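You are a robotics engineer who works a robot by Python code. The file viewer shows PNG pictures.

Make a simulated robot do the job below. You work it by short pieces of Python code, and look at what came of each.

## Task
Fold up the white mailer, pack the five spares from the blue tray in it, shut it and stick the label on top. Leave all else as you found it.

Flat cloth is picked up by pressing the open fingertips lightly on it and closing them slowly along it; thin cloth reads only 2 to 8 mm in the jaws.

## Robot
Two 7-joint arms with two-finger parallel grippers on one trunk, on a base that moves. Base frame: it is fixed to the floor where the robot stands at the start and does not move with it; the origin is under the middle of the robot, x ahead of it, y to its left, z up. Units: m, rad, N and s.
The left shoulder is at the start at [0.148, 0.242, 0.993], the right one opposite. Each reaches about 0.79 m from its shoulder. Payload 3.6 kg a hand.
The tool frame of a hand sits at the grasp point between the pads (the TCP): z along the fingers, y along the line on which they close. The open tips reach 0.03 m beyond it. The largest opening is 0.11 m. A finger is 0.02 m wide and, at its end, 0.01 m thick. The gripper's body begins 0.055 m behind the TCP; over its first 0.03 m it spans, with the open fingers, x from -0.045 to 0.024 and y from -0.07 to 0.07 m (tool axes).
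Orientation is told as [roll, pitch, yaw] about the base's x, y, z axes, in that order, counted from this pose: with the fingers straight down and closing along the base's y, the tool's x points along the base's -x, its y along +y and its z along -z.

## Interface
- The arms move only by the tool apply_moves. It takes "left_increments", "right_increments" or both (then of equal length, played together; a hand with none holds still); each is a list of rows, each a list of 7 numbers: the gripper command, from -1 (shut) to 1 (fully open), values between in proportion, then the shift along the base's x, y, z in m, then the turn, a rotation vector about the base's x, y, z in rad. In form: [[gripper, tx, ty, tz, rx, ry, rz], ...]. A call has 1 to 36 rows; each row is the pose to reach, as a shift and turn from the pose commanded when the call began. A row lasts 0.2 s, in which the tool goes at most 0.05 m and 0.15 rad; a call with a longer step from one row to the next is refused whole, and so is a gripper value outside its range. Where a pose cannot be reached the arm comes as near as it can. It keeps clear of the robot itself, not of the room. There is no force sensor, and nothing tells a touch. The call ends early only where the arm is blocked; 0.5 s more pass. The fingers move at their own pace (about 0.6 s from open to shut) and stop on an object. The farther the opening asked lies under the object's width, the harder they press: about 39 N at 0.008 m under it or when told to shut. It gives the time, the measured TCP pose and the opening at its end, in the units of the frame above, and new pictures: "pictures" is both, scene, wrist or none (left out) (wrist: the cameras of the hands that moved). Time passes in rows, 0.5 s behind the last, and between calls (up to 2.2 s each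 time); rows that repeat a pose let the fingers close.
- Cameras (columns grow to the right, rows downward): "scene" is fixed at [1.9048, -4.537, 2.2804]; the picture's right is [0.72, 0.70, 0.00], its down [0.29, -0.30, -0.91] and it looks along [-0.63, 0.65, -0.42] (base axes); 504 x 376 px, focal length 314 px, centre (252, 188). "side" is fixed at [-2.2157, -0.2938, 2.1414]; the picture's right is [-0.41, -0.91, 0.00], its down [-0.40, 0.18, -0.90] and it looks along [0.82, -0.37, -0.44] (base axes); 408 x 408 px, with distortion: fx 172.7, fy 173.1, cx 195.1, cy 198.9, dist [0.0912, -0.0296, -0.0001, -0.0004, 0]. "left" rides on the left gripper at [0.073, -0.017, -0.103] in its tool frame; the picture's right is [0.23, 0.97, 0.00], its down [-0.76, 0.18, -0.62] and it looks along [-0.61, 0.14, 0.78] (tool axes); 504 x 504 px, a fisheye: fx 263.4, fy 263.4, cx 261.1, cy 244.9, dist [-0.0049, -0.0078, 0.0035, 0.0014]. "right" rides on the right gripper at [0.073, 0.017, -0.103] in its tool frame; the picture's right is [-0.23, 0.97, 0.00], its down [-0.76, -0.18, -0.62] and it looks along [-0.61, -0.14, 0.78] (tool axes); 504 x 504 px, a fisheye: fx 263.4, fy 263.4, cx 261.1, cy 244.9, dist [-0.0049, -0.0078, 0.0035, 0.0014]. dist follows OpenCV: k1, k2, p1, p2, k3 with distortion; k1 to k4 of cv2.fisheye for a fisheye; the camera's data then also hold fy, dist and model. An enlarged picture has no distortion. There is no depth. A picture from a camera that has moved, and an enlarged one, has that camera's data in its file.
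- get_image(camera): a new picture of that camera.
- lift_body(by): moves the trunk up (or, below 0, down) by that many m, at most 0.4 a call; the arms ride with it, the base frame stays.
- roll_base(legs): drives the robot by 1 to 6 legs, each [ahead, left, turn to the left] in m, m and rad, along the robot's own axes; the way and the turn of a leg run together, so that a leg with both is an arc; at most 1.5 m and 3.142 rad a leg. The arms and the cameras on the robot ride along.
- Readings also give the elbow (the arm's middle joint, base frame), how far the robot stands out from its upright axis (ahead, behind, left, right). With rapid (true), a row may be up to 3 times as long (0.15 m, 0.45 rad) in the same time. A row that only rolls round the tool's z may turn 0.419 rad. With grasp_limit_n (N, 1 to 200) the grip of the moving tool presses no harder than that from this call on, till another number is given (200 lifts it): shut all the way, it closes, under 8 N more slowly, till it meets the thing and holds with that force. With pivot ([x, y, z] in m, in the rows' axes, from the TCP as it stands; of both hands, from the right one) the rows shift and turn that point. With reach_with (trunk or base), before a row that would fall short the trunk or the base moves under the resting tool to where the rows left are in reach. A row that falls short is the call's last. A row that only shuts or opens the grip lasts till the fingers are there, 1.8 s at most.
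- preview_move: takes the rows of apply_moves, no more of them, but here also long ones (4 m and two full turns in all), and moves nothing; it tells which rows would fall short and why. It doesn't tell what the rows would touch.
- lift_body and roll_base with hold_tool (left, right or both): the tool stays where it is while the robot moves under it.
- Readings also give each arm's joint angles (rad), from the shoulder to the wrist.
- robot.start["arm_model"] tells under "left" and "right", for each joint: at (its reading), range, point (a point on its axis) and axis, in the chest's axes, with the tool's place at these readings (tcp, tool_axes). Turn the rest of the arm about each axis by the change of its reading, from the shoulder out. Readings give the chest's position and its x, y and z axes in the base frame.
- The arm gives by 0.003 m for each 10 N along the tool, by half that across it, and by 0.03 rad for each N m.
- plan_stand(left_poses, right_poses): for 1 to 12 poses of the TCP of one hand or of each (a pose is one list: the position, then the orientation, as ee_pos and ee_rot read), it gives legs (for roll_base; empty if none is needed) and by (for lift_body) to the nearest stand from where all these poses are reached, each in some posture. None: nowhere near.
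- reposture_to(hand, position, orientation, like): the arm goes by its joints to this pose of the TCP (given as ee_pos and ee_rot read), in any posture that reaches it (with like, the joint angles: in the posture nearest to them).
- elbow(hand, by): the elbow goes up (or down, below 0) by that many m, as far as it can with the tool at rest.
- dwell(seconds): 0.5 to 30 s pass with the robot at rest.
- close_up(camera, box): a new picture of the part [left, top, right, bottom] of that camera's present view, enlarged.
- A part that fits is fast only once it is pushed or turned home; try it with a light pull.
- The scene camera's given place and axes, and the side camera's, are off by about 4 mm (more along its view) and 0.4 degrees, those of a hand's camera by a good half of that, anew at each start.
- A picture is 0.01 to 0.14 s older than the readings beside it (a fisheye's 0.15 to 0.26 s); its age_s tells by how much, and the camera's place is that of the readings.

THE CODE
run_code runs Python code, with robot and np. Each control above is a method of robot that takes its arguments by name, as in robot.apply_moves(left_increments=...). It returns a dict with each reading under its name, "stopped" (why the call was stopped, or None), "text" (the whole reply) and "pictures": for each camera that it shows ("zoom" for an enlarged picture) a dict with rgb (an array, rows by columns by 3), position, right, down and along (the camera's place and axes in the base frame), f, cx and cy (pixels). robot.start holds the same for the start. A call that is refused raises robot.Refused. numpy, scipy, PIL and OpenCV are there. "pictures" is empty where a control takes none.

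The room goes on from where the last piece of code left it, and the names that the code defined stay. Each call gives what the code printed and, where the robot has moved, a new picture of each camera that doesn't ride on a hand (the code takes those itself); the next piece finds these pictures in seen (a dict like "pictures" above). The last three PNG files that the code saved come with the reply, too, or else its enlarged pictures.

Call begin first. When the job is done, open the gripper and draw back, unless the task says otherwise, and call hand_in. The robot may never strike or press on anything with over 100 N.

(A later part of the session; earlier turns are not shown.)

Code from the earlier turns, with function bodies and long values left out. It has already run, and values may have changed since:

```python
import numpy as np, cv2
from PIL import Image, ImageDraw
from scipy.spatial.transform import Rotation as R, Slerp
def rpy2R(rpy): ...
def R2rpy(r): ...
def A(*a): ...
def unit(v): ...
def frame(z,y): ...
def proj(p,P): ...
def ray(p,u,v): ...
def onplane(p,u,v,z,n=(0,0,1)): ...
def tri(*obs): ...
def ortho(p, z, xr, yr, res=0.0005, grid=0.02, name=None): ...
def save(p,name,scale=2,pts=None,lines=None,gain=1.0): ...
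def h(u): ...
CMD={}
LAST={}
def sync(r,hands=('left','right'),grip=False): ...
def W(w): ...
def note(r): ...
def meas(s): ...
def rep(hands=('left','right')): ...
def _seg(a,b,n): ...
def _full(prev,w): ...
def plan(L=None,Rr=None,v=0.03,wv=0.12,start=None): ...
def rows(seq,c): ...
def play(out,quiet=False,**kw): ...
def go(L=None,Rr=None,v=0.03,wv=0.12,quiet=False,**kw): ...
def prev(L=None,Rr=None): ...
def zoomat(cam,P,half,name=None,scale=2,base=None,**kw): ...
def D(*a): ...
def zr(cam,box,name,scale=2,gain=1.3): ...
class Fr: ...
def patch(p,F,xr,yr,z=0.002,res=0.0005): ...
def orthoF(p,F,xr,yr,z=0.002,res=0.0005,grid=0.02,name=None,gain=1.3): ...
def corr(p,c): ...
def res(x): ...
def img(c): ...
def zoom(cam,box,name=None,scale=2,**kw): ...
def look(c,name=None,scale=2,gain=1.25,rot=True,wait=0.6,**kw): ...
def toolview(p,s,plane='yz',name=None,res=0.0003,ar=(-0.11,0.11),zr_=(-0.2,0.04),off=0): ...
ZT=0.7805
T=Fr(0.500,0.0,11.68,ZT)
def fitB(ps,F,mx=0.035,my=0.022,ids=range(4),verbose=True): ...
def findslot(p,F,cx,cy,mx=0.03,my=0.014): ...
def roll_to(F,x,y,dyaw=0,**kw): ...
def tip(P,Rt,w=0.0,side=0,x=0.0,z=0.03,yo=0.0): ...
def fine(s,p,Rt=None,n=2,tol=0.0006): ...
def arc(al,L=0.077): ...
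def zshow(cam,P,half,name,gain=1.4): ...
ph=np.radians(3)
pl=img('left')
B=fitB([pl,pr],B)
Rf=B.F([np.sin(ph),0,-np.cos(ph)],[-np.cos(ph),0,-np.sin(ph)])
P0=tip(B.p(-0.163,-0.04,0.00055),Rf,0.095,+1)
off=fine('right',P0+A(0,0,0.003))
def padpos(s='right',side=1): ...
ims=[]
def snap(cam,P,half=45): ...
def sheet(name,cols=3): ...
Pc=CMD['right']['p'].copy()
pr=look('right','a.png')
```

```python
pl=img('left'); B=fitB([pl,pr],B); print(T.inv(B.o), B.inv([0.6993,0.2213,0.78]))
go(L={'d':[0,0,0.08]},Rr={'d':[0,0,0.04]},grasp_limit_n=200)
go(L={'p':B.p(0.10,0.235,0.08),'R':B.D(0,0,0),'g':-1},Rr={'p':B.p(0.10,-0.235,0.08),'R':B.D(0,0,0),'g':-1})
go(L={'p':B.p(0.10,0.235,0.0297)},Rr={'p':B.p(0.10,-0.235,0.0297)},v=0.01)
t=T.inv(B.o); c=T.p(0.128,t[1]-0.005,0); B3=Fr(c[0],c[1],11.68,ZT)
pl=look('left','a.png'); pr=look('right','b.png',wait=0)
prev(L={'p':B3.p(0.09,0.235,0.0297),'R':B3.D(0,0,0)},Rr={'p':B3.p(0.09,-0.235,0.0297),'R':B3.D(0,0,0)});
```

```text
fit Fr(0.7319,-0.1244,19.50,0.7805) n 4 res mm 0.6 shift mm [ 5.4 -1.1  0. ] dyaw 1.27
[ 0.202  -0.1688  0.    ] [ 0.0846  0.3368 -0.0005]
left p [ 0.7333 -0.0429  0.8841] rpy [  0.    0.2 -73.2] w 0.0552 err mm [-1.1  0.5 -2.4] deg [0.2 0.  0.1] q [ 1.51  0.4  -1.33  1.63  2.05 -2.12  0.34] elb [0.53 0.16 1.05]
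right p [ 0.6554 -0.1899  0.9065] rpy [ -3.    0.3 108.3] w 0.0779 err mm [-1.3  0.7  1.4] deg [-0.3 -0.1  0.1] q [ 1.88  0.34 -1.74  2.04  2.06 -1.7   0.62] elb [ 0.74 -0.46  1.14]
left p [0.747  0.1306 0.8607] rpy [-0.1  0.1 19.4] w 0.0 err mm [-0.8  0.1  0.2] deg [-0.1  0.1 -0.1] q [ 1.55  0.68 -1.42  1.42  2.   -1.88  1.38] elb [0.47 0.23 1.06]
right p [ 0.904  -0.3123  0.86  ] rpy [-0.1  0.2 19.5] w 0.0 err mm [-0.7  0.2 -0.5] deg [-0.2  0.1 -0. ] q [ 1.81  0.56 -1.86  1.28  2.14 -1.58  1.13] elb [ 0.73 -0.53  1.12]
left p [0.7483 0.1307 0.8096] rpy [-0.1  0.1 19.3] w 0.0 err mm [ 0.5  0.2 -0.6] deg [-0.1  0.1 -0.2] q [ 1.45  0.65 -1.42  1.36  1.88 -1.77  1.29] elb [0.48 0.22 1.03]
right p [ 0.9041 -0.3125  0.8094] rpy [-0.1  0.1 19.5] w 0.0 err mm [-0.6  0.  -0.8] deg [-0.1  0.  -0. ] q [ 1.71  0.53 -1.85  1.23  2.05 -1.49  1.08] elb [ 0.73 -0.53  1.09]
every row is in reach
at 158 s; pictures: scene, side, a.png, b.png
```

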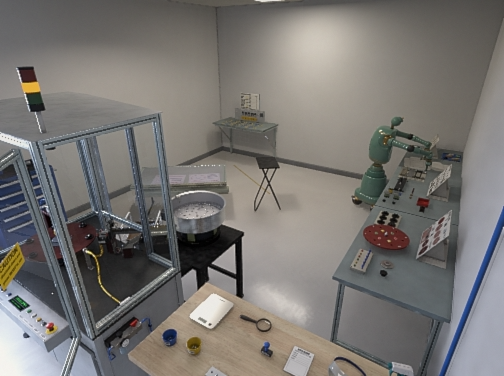

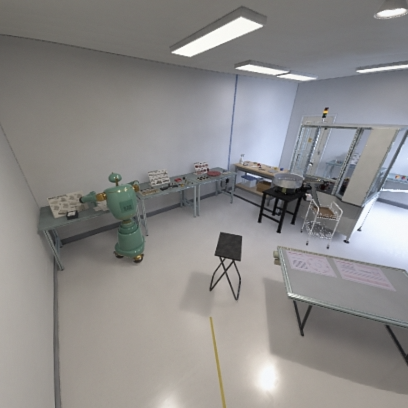

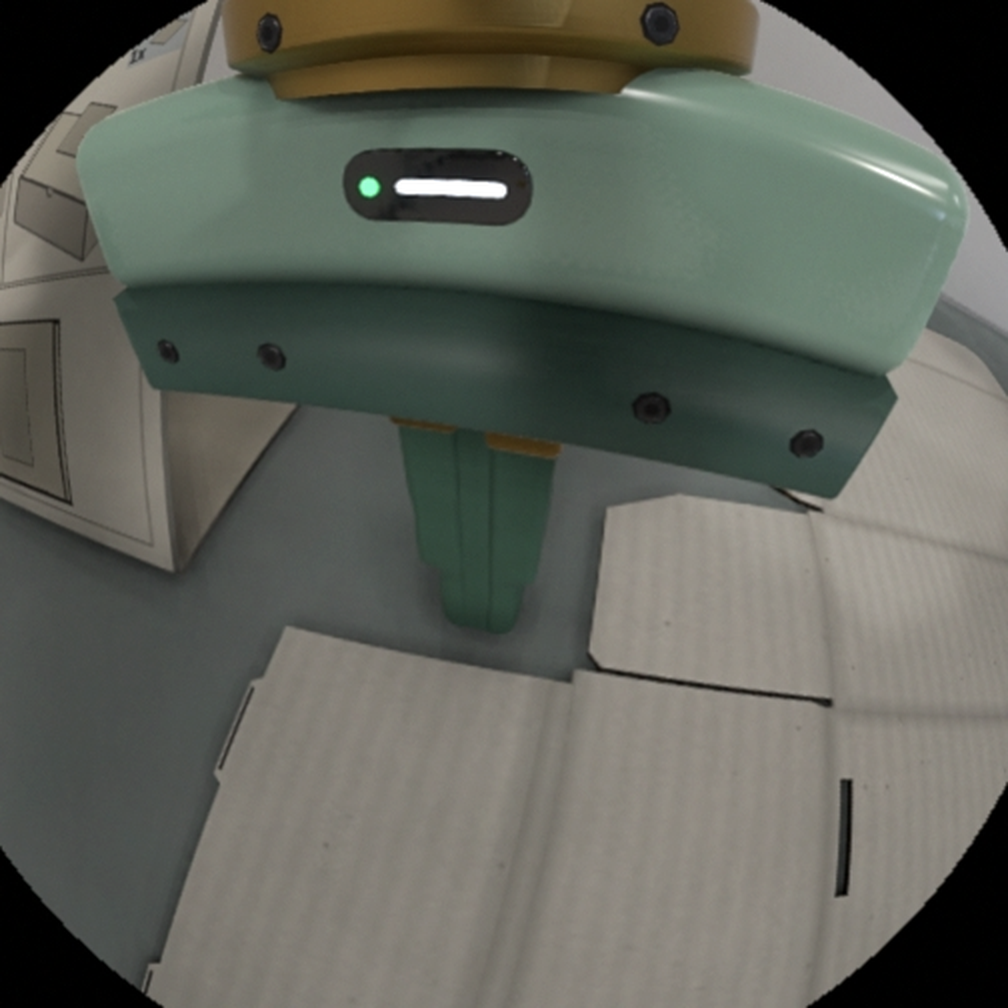

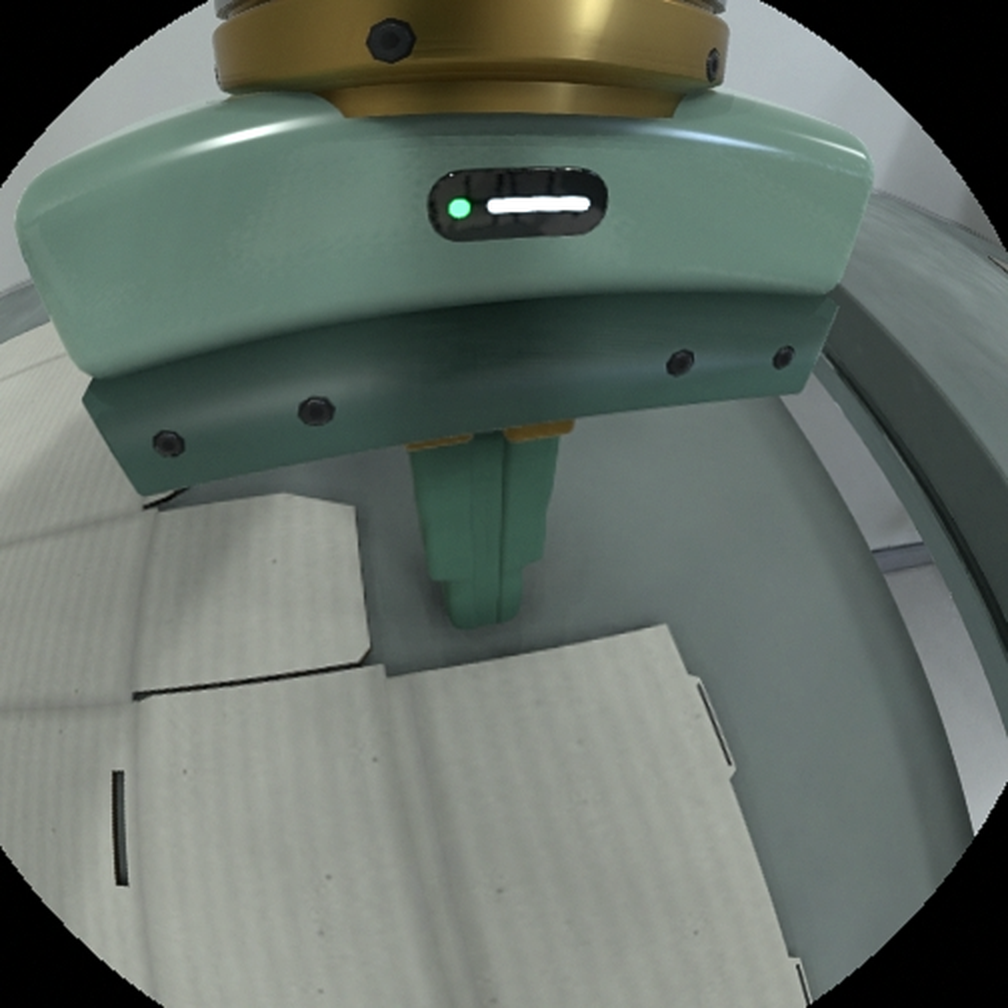

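```python
go(L={'p':B3.p(0.09,0.235,0.0297),'R':B3.D(0,0,0)},Rr={'p':B3.p(0.09,-0.235,0.0297),'R':B3.D(0,0,0)},v=0.008)
go(L=[{'d':B3.v(0.005,0,0)},{'d':[0,0,0.11]}],Rr=[{'d':B3.v(0.005,0,0)},{'d':[0,0,0.11]}])
B=B3
roll_to(B,-0.54,0.0)
go(L={'p':B.p(0.0,0.09,0.14),'R':B.D(0,0,-90),'w':0.055},Rr={'p':B.p(-0.10,-0.07,0.14),'R':B.D(0,0,90),'w':0.11})
pl=look('left','a.png'); pr=look('right',wait=0); B=fitB([pl,pr],B); print(T.inv(B.o))
orthoF(pr,B,(-0.22,0.12),(-0.3,0.1),z=0.001,res=0.0004,name='b.png');
```

```text
left p [0.7002 0.1045 0.8107] rpy [-0.1  0.2 11.6] w 0.0 err mm [-0.9  0.4  0.5] deg [-0.1  0.2 -0.1] q [ 1.42  0.76 -1.42  1.65  1.86 -1.8   1.35] elb [0.45 0.24 1.03]
right p [ 0.7948 -0.3549  0.8096] rpy [ 0.   0.1 11.8] w 0.0 err mm [-1.4  1.3 -0.6] deg [-0.   0.1  0.1] q [ 1.8   0.81 -1.97  1.84  1.87 -1.41  1.54] elb [ 0.71 -0.61  1.11]
left p [0.7052 0.1056 0.9197] rpy [-0.1  0.2 11.6] w 0.0 err mm [-0.8  0.5 -0.5] deg [-0.1  0.2 -0.1] q [ 1.67  0.78 -1.43  1.69  2.16 -2.01  1.48] elb [0.45 0.25 1.09]
right p [ 0.8008 -0.3534  0.9186] rpy [-0.1  0.1 11.9] w 0.0 err mm [-0.3  1.8 -1.6] deg [-0.1  0.   0.2] q [ 2.04  0.84 -1.93  1.89  2.17 -1.63  1.58] elb [ 0.7  -0.62  1.17]
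robot [-0.5423  0.0021] -0.3 T [-0.4143 -0.1717] None chest [0.2055, -0.236, 1.1214]
left p [ 0.642  -0.0572  0.9206] rpy [ -0.2   0.1 -78.3] w 0.055 err mm [-0.3 -1.1  0.1] deg [ 0.1  0.2 -0. ] q [ 1.56  0.38 -1.27  1.54  2.14 -2.23  0.34] elb [0.45 0.15 1.06]
right p [ 0.576  -0.2337  0.921 ] rpy [  0.   -0.1 101.9] w 0.11 err mm [-0.8 -0.6  0.5] deg [0.1 0.  0.2] q [ 1.86  0.46 -1.67  1.96  2.16 -1.79  0.47] elb [ 0.58 -0.52  1.14]
fit Fr(0.6596,-0.1389,11.81,0.7805) n 4 res mm 2.1 shift mm [0.2 5.5 0. ] dyaw 0.13
[ 0.1282 -0.1683  0.    ]
at 170 s; pictures: scene, side, a.png, b.png
```

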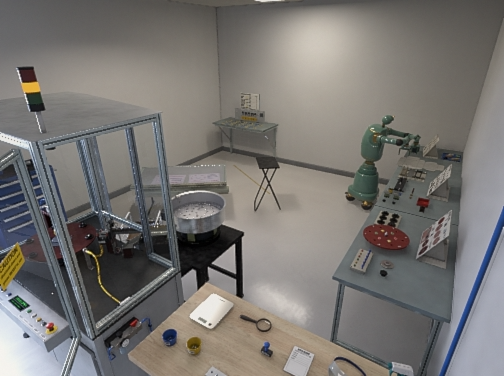

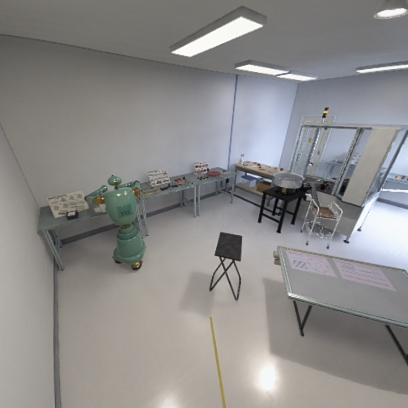

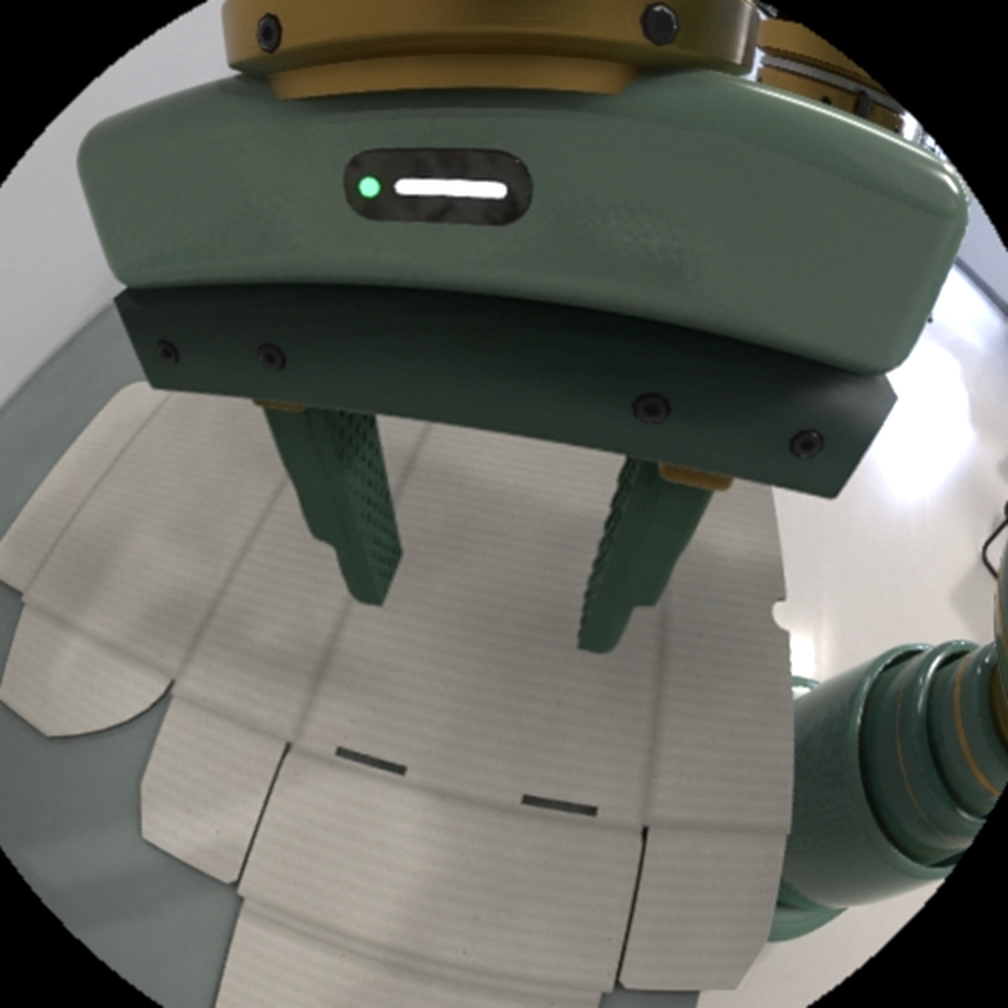

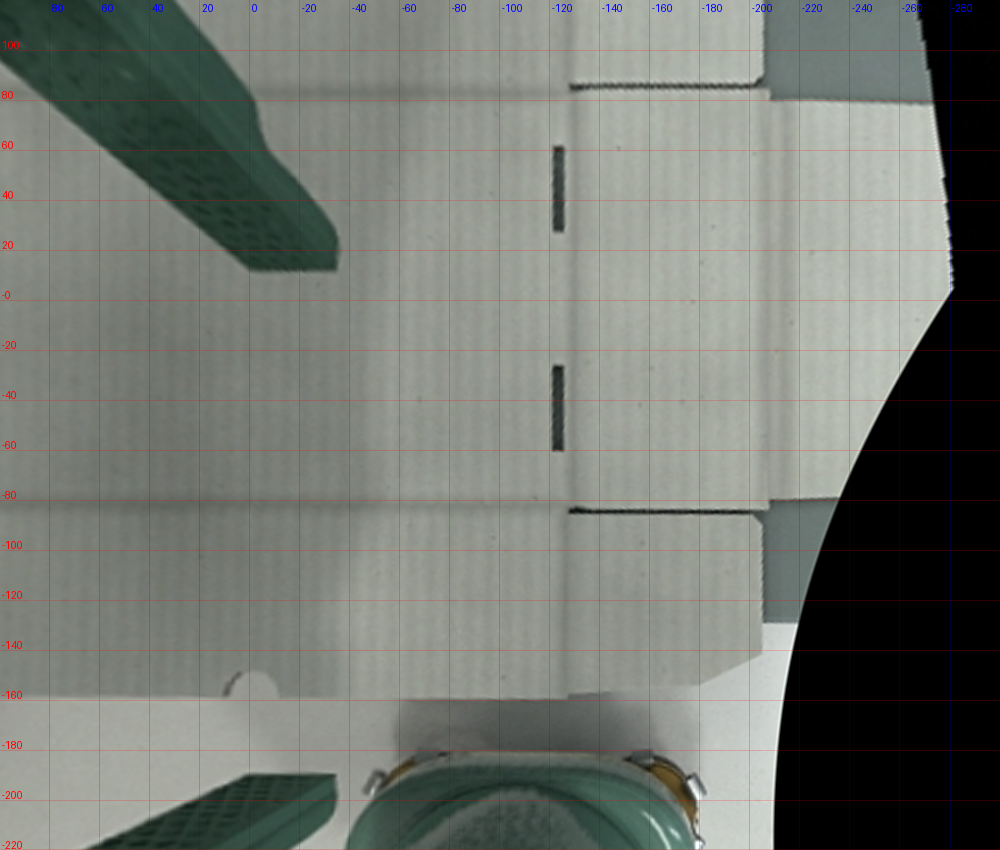

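```python
lib3=r'''
def _rot(pt,ax,deg):
    r=R.from_rotvec(np.radians(deg)*np.array(ax,float)); pt=np.array(pt,float)
    return lambda P: r.apply(np.array(P,float)-pt)+pt
def _c(*fs):
    def f(P):
        for g in fs[::-1]: P=g(P)
        return P
    return f
HZ=0.003
def xf(a):
    g=lambda k:a.get(k,0.0); Tf={}
    Tf['base']=lambda P:np.array(P,float)
    Tf['f']=_rot((-0.083,0,HZ),(0,1,0),g('f')); Tf['b']=_rot((0.083,0,HZ),(0,-1,0),g('b'))
    Tf['lid']=_c(Tf['b'],_rot((0.160,0,HZ),(0,-1,0),g('lid'))); Tf['t']=_c(Tf['lid'],_rot((0.322,0,HZ),(0,-1,0),g('t')))
    for n,s in(('L',1),('R',-1)):
        Tf['fe'+n]=_c(Tf['f'],_rot((0,s*0.125,HZ),(s,0,0),g('fe'+n))); Tf['be'+n]=_c(Tf['b'],_rot((0,s*0.125,HZ),(s,0,0),g('be'+n)))
        Tf['w'+n]=_c(Tf['lid'],_rot((0,s*0.1175,HZ),(s,0,0),g('w'+n)))
        Tf['s'+n]=_rot((0,s*0.1275,HZ),(s,0,0),g('s'+n)); Tf['m'+n]=_c(Tf['s'+n],_rot((0,s*0.205,HZ),(s,0,0),g('m'+n))); Tf['i'+n]=_c(Tf['m'+n],_rot((0,s*0.212,HZ),(s,0,0),g('i'+n)))
    return Tf
POLY={'base':[(-83,-127.5),(83,-127.5),(83,127.5),(-83,127.5)],'f':[(-83,-125),(-160,-125),(-160,125),(-83,125)],'b':[(83,-125),(160,-125),(160,125),(83,125)],
'lid':[(160,-117.5),(322,-117.5),(322,117.5),(160,117.5)],'t':[(322,-112),(376,-112),(389,-106),(394,-94),(394,94),(389,106),(376,112),(322,112)]}
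for n,s in(('L',1),('R',-1)):
    ear=[(86,125),(158,125),(154,178),(141.5,203),(90,203),(86,199)]
    POLY['fe'+n]=[(-x,s*y) for x,y in ear]; POLY['be'+n]=[(x,s*y) for x,y in ear]
    POLY['w'+n]=[(x,s*y) for x,y in[(163,117.5),(316,117.5),(292,185),(232,185),(210,173),(194,162),(181,151),(171,139),(165,128)]]
    POLY['s'+n]=[(x,s*y) for x,y in[(-84,127.5),(84,127.5),(84,205),(-84,205)]]
    POLY['m'+n]=[(x,s*y) for x,y in[(-80,205),(80,205),(80,212),(-80,212)]]
    POLY['i'+n]=[(x,s*y) for x,y in[(-80,212),(80,212),(77,288),(-77,288)]]
def mp_(a,k,x,y,z=0.003): return xf(a)[k](np.array([x,y,z]))
def wire(a,F,keys=None):
    Tf=xf(a); L=[]
    for k,pl_ in POLY.items():
        if keys and k not in keys: continue
        P=F.p(Tf[k](np.array([(x/1000,y/1000,HZ) for x,y in pl_])))
        L+=[(P[i],P[(i+1)%len(P)]) for i in range(len(P))]
    return L
def show(p,name,a=None,F=None,keys=None,gain=1.3,scale=2,pts=None,rot=None):
    if rot is None: rot=p['down'][2]>-0.3 and (p.get('model')=='fisheye' or p['rgb'].shape[0]==504)
    save(p,name,scale,gain=gain,lines=wire(a,F,keys) if a is not None else None,pts=pts)
    if rot: Image.open(name).rotate(180).save(name)
def px(u,v,n=1008): return ((n-1-u)+0.5)/2-0.5,((n-1-v)+0.5)/2-0.5
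def fitang(p,uv,a,key,F,x,y,ang=None,lo=-30,hi=200):
    ang=ang or key; best=None
    for d in np.arange(lo,hi,0.5):
        e=np.linalg.norm(proj(p,F.p(mp_(dict(a,**{ang:d}),key,x,y)))[0]-np.array(uv))
        if best is None or e<best[1]: best=(d,round(e,1))
    return best
'''
open('lib3.py','w').write(lib3); exec(lib3)
ph=np.radians(35); Rf=B.F([np.sin(ph),0,-np.cos(ph)],[-np.cos(ph),0,-np.sin(ph)])
def ftip(X,Z,Y=-0.05): return {'p':tip(B.p(X,Y,Z),Rf,0.11,+1),'R':Rf}
def fpol(al,r=0.06): return ftip(-0.083-r*np.cos(np.radians(al))-0.003*np.sin(np.radians(al)),0.003+r*np.sin(np.radians(al))-0.003*np.cos(np.radians(al)))
way=[ftip(-0.18,0.03),ftip(-0.18,-0.028),ftip(-0.146,-0.028)]
prev(Rr=way+[fpol(a) for a in (0,45,100,140)])
go(L=[{'p':B.p(0.035,0.075,0.04),'R':B.D(0,0,-90)},{'p':B.p(0.035,0.075,0.027),'v':0.005}],Rr=way,v=0.02)
pr=look('right'); show(pr,'a.png',{},B)
```

```text
every row is in reach
left p [ 0.6798 -0.0571  0.8134] rpy [  0.    0.1 -78.2] w 0.0548 err mm [1.3 1.2 5.9] deg [ 0.1  0.  -0. ] q [ 1.33  0.24 -1.19  1.25  1.75 -2.04  0.02] elb [0.44 0.11 0.99]
right p [ 0.5511 -0.2106  0.8084] rpy [-35.1   0.2 101.6] w 0.11 err mm [-3.1  1.4 -0.2] deg [-0.2 -0.1 -0.2] q [ 1.67  0.27 -2.05  2.17  1.21 -1.84  1.12] elb [ 0.58 -0.47  1.07]
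at 173 s; pictures: scene, side, a.png
```

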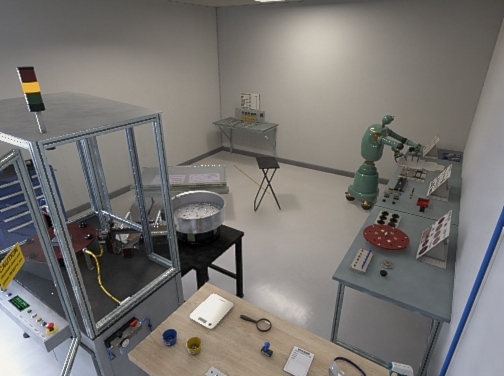

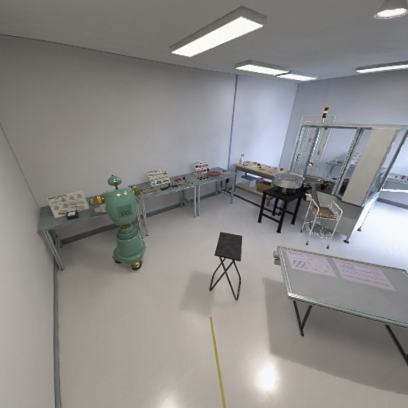

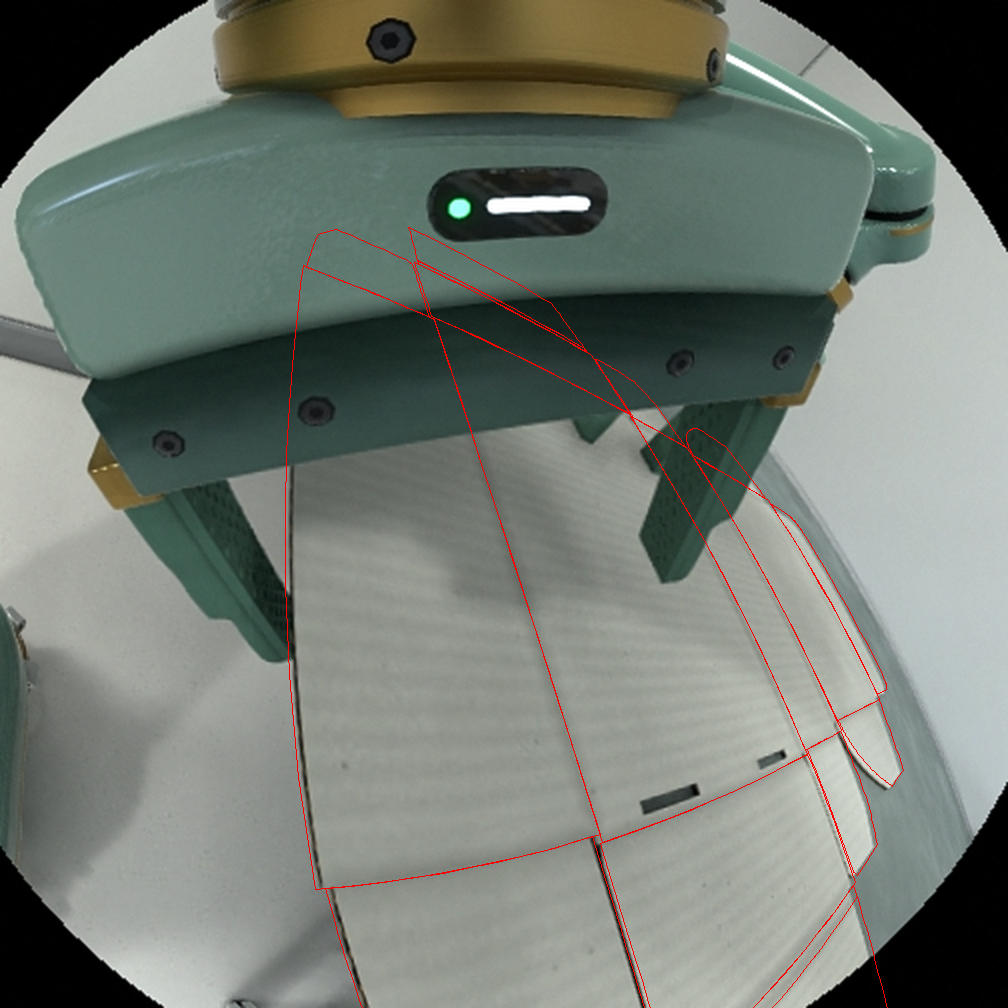

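```python
go(Rr=[ftip(-0.146,0.0)]+[fpol(a) for a in range(10,51,10)],v=0.008)
pr=look('right'); show(pr,'a.png',{'f':50},B,['f','feR','base'])
go(Rr=[fpol(a) for a in range(60,101,10)],v=0.008)
pr=look('right'); show(pr,'b.png',{'f':100},B,['f','feR','base'])
go(Rr=[fpol(a) for a in range(90,39,-10)],v=0.008)
pr=look('right'); show(pr,'c.png',{'f':70},B,['f','feR','base'])
```

```text
right p [ 0.5737 -0.2097  0.883 ] rpy [-35.1   0.2 101.6] w 0.11 err mm [-2.2 -2.2 -0.7] deg [-0.2 -0.1 -0.2] q [ 1.84  0.32 -1.92  2.23  1.42 -1.84  1.02] elb [ 0.58 -0.48  1.13]
right p [ 0.6193 -0.1979  0.901 ] rpy [-34.7   0.4 101.9] w 0.11 err mm [-3.9 -0.3  1.8] deg [-0.4  0.2  0.1] q [ 1.85  0.36 -1.85  2.09  1.44 -1.75  0.8 ] elb [ 0.58 -0.49  1.13]
right p [ 0.5683 -0.2108  0.8757] rpy [-34.9   0.1 101.9] w 0.11 err mm [-0.7 -1.9 -0.2] deg [-0.1  0.1  0.1] q [ 1.83  0.32 -1.93  2.24  1.4  -1.85  1.05] elb [ 0.59 -0.48  1.12]
at 184 s; pictures: scene, side, a.png, b.png, c.png
```

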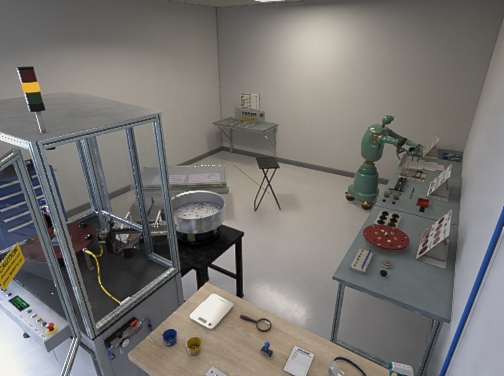

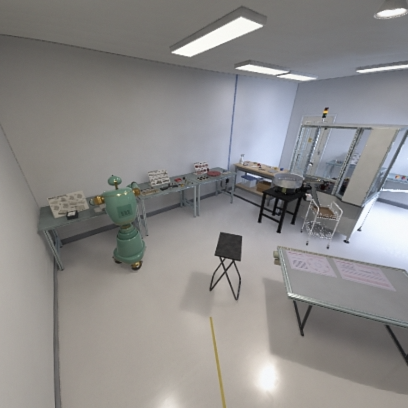

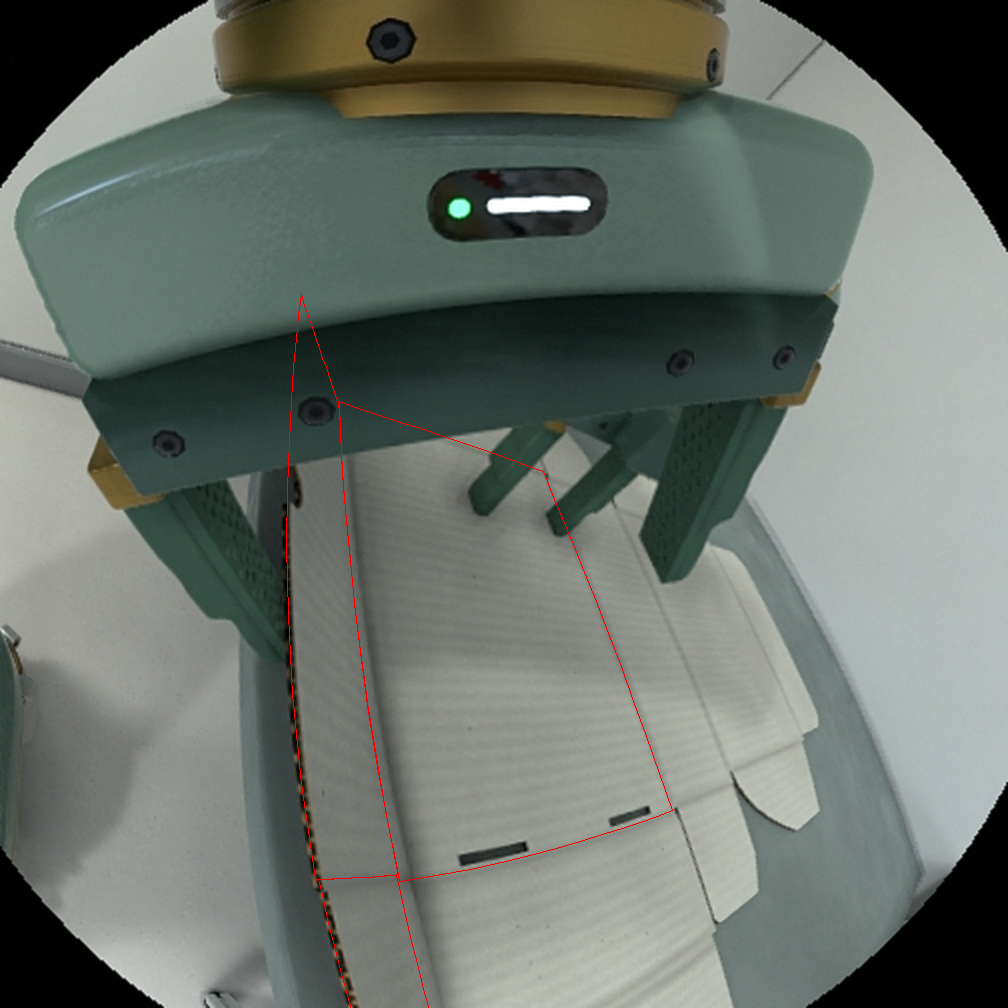

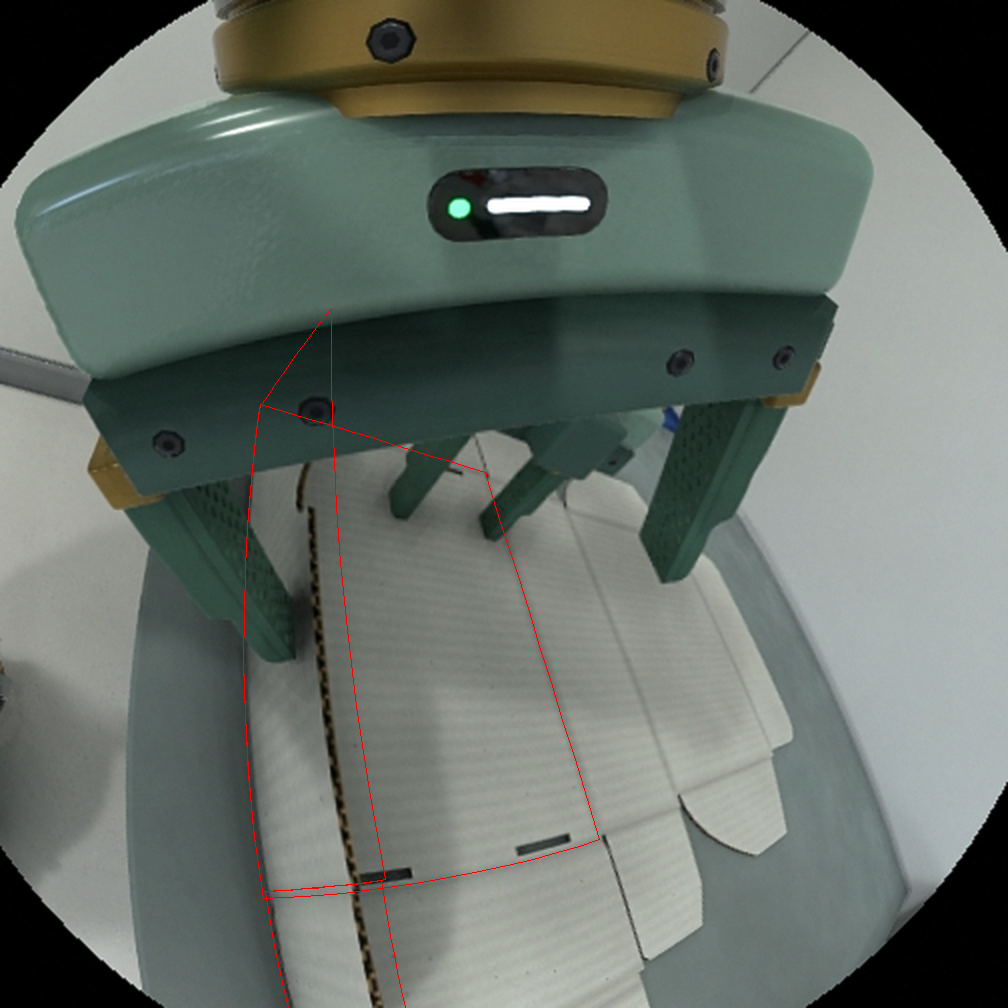

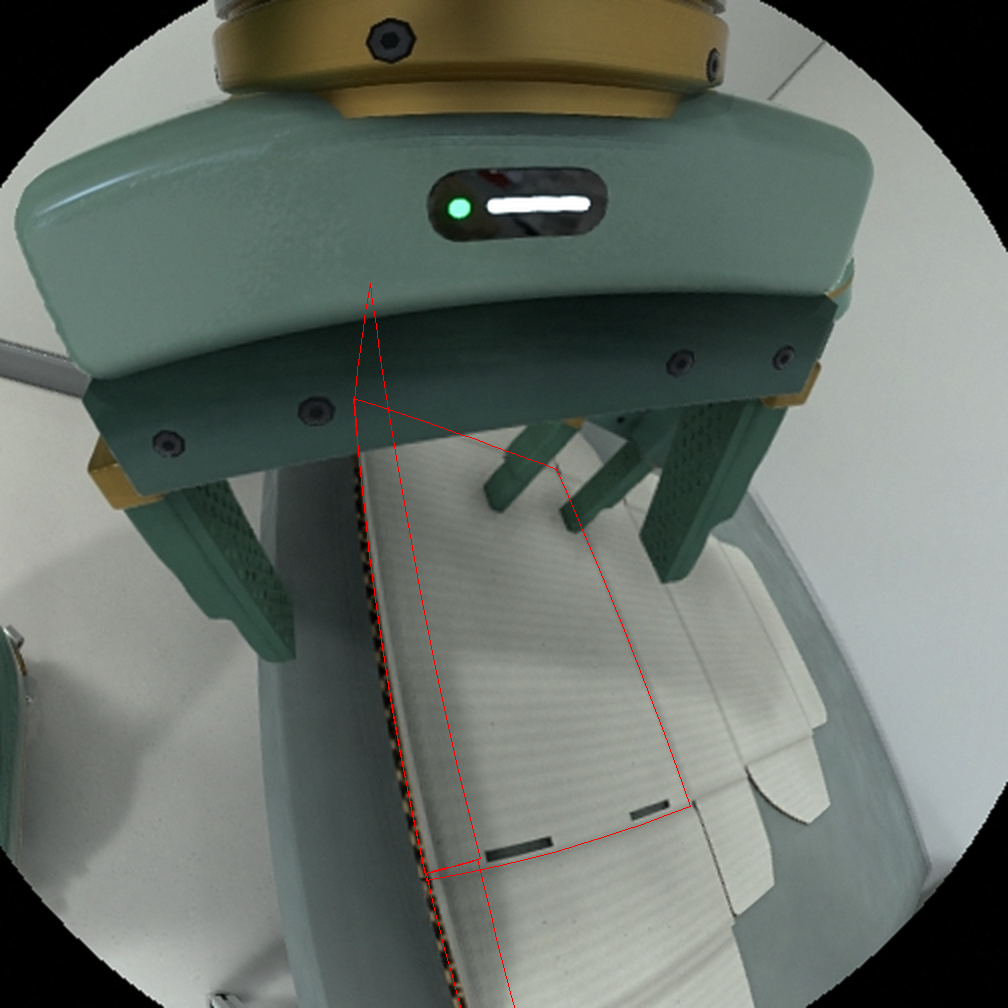

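```python
lib3=lib3.replace("HZ=0.003","HZ=0.0015")+r'''
def edgeang(p,uv,a,key,F,e0,e1,ang=None,lo=-30,hi=200,z=0.0015):
    ang=ang or key; out=[]
    E=np.c_[np.linspace(e0,e1,300),np.full(300,z)]
    for d in np.arange(lo,hi,0.25):
        q=proj(p,F.p(xf(dict(a,**{ang:d}))[key](E))); out.append((np.linalg.norm(q-np.array(uv),axis=1).min(),d))
    out=np.array(out); i=[k for k in range(1,len(out)-1) if out[k,0]<=out[k-1,0] and out[k,0]<out[k+1,0] and out[k,0]<2.5]
    return [(float(out[k,1]),round(float(out[k,0]),1)) for k in i]
def edgescore(p,a,key,F,e0,e1,ang=None,lo=-10,hi=190,top=3):
    # darkness/brownness along the cut edge
    ang=ang or key; im=p['rgb'].astype(np.float32); g=im.mean(2); gb=cv2.GaussianBlur(g,(0,0),4)
    sc=cv2.GaussianBlur((gb-g)/(gb+10)+ (im[...,0]-im[...,2])/(g+20),(0,0),0.7)
    E=np.c_[np.linspace(e0,e1,120),np.full(120,0.0015)]; out=[]
    for d in np.arange(lo,hi,0.25):
        q=proj(p,F.p(xf(dict(a,**{ang:d}))[key](E))).astype(np.float32)
        v=cv2.remap(sc,q[None,:,0],q[None,:,1],cv2.INTER_LINEAR)[0]; out.append((np.median(v),d))
    out=np.array(out); i=[k for k in range(1,len(out)-1) if out[k,0]>=out[k-1,0] and out[k,0]>out[k+1,0]]
    i.sort(key=lambda k:-out[k,0]); return [(float(out[k,1]),round(float(out[k,0]),2)) for k in i[:top]]
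'''
open('lib3.py','w').write(lib3); exec(lib3)
pl=img('left'); B=fitB([pl,pr],B)
FE=((-0.16,-0.12),(-0.16,-0.02))
print(edgescore(pr,{},'f',B,*FE))
pr=look('right',wait=5); print('after 5 s',edgescore(pr,{},'f',B,*FE))
go(Rr=[fpol(a) for a in range(50,121,10)],v=0.01)
pr=look('right'); print('held',edgescore(pr,{},'f',B,*FE))
go(Rr=[fpol(a) for a in range(110,49,-10)],v=0.01)
pr=look('right'); e=edgescore(pr,{},'f',B,*FE); print('free',e); show(pr,'a.png',{'f':e[0][0]},B,['f','feR','base'])
pr=look('right',wait=5); print('after 5 s',edgescore(pr,{},'f',B,*FE))
```

```text
fit Fr(0.6629,-0.1385,12.82,0.7805) n 4 res mm 1.0 shift mm [ 3.3 -0.3  0. ] dyaw 1.01
[(58.25, 0.69), (61.5, 0.06), (169.25, 0.03)]
after 5 s [(58.25, 0.69), (61.5, 0.07), (170.75, 0.03)]
right p [ 0.6451 -0.1935  0.8934] rpy [-34.5  -0.1 101.8] w 0.11 err mm [-2.   0.4  0.3] deg [-0.   0.5 -0.1] q [ 1.82  0.37 -1.83  2.    1.4  -1.68  0.69] elb [ 0.58 -0.49  1.12]
held [(114.25, 0.61), (82.5, 0.11), (44.25, 0.03)]
right p [ 0.5803 -0.2093  0.884 ] rpy [-35.1   0.1 101.8] w 0.11 err mm [-0.2 -0.3  0.3] deg [-0.1 -0.1  0. ] q [ 1.84  0.34 -1.91  2.21  1.42 -1.83  0.99] elb [ 0.58 -0.49  1.13]
free [(76.25, 0.77), (62.0, 0.18), (171.25, 0.03)]
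after 5 s [(76.25, 0.78), (62.25, 0.18), (129.5, 0.03)]
at 202 s; pictures: scene, side, a.png
```

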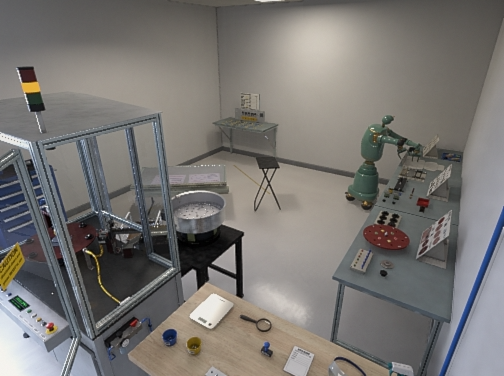

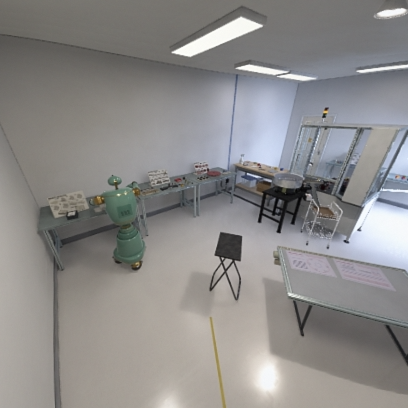

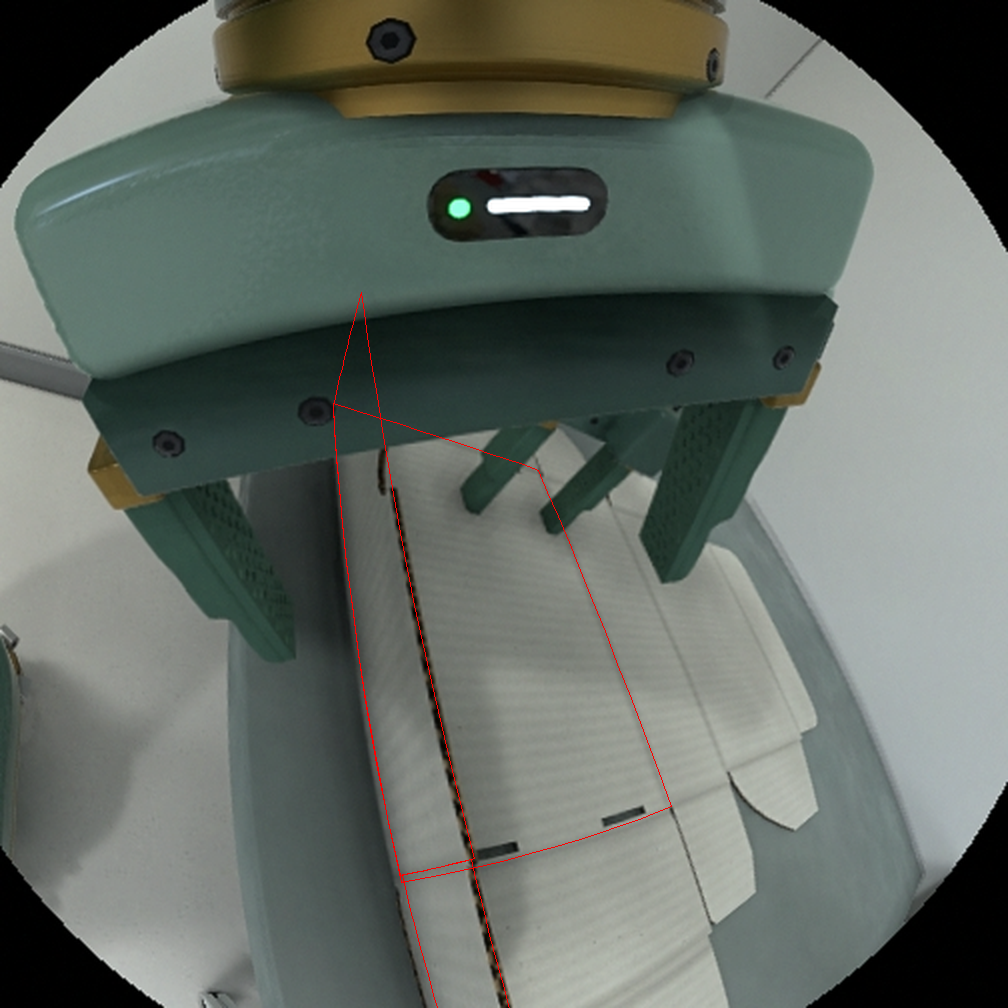

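```python
for cmd in (135,):
    go(Rr=[fpol(a) for a in list(range(60,cmd,10))+[cmd]],v=0.01)
    pr=look('right'); print('held',edgescore(pr,{},'f',B,*FE))
    go(Rr=[fpol(a) for a in range(120,59,-10)],v=0.01)
    pr=look('right'); pl=img('left'); B=fitB([pl,pr],B); e=edgescore(pr,{},'f',B,*FE); print('free',e); show(pr,'a.png',{'f':e[0][0]},B,['f','feR','base'])
show(pl,'b.png',{'f':e[0][0]},B)
```

```text
right p [ 0.6577 -0.1924  0.885 ] rpy [-34.7   0.  101.8] w 0.1099 err mm [-1.9 -1.4  0.8] deg [-0.1  0.3  0. ] q [ 1.79  0.36 -1.83  1.94  1.36 -1.65  0.64] elb [ 0.58 -0.49  1.11]
held [(181.5, 0.48), (129.5, 0.44), (87.25, 0.11)]
right p [ 0.5885 -0.2086  0.8893] rpy [-34.9   0.2 101.6] w 0.11 err mm [-0.1 -1.4 -0.8] deg [-0.2  0.1 -0.2] q [ 1.84  0.35 -1.89  2.2   1.42 -1.82  0.96] elb [ 0.58 -0.49  1.12]
fit Fr(0.6633,-0.1388,12.97,0.7805) n 3 res mm 2.3 shift mm [ 0.3 -0.4  0. ] dyaw 0.15
free [(89.25, 0.71), (66.0, 0.14), (181.75, 0.03)]
at 210 s; pictures: scene, side, a.png, b.png
```

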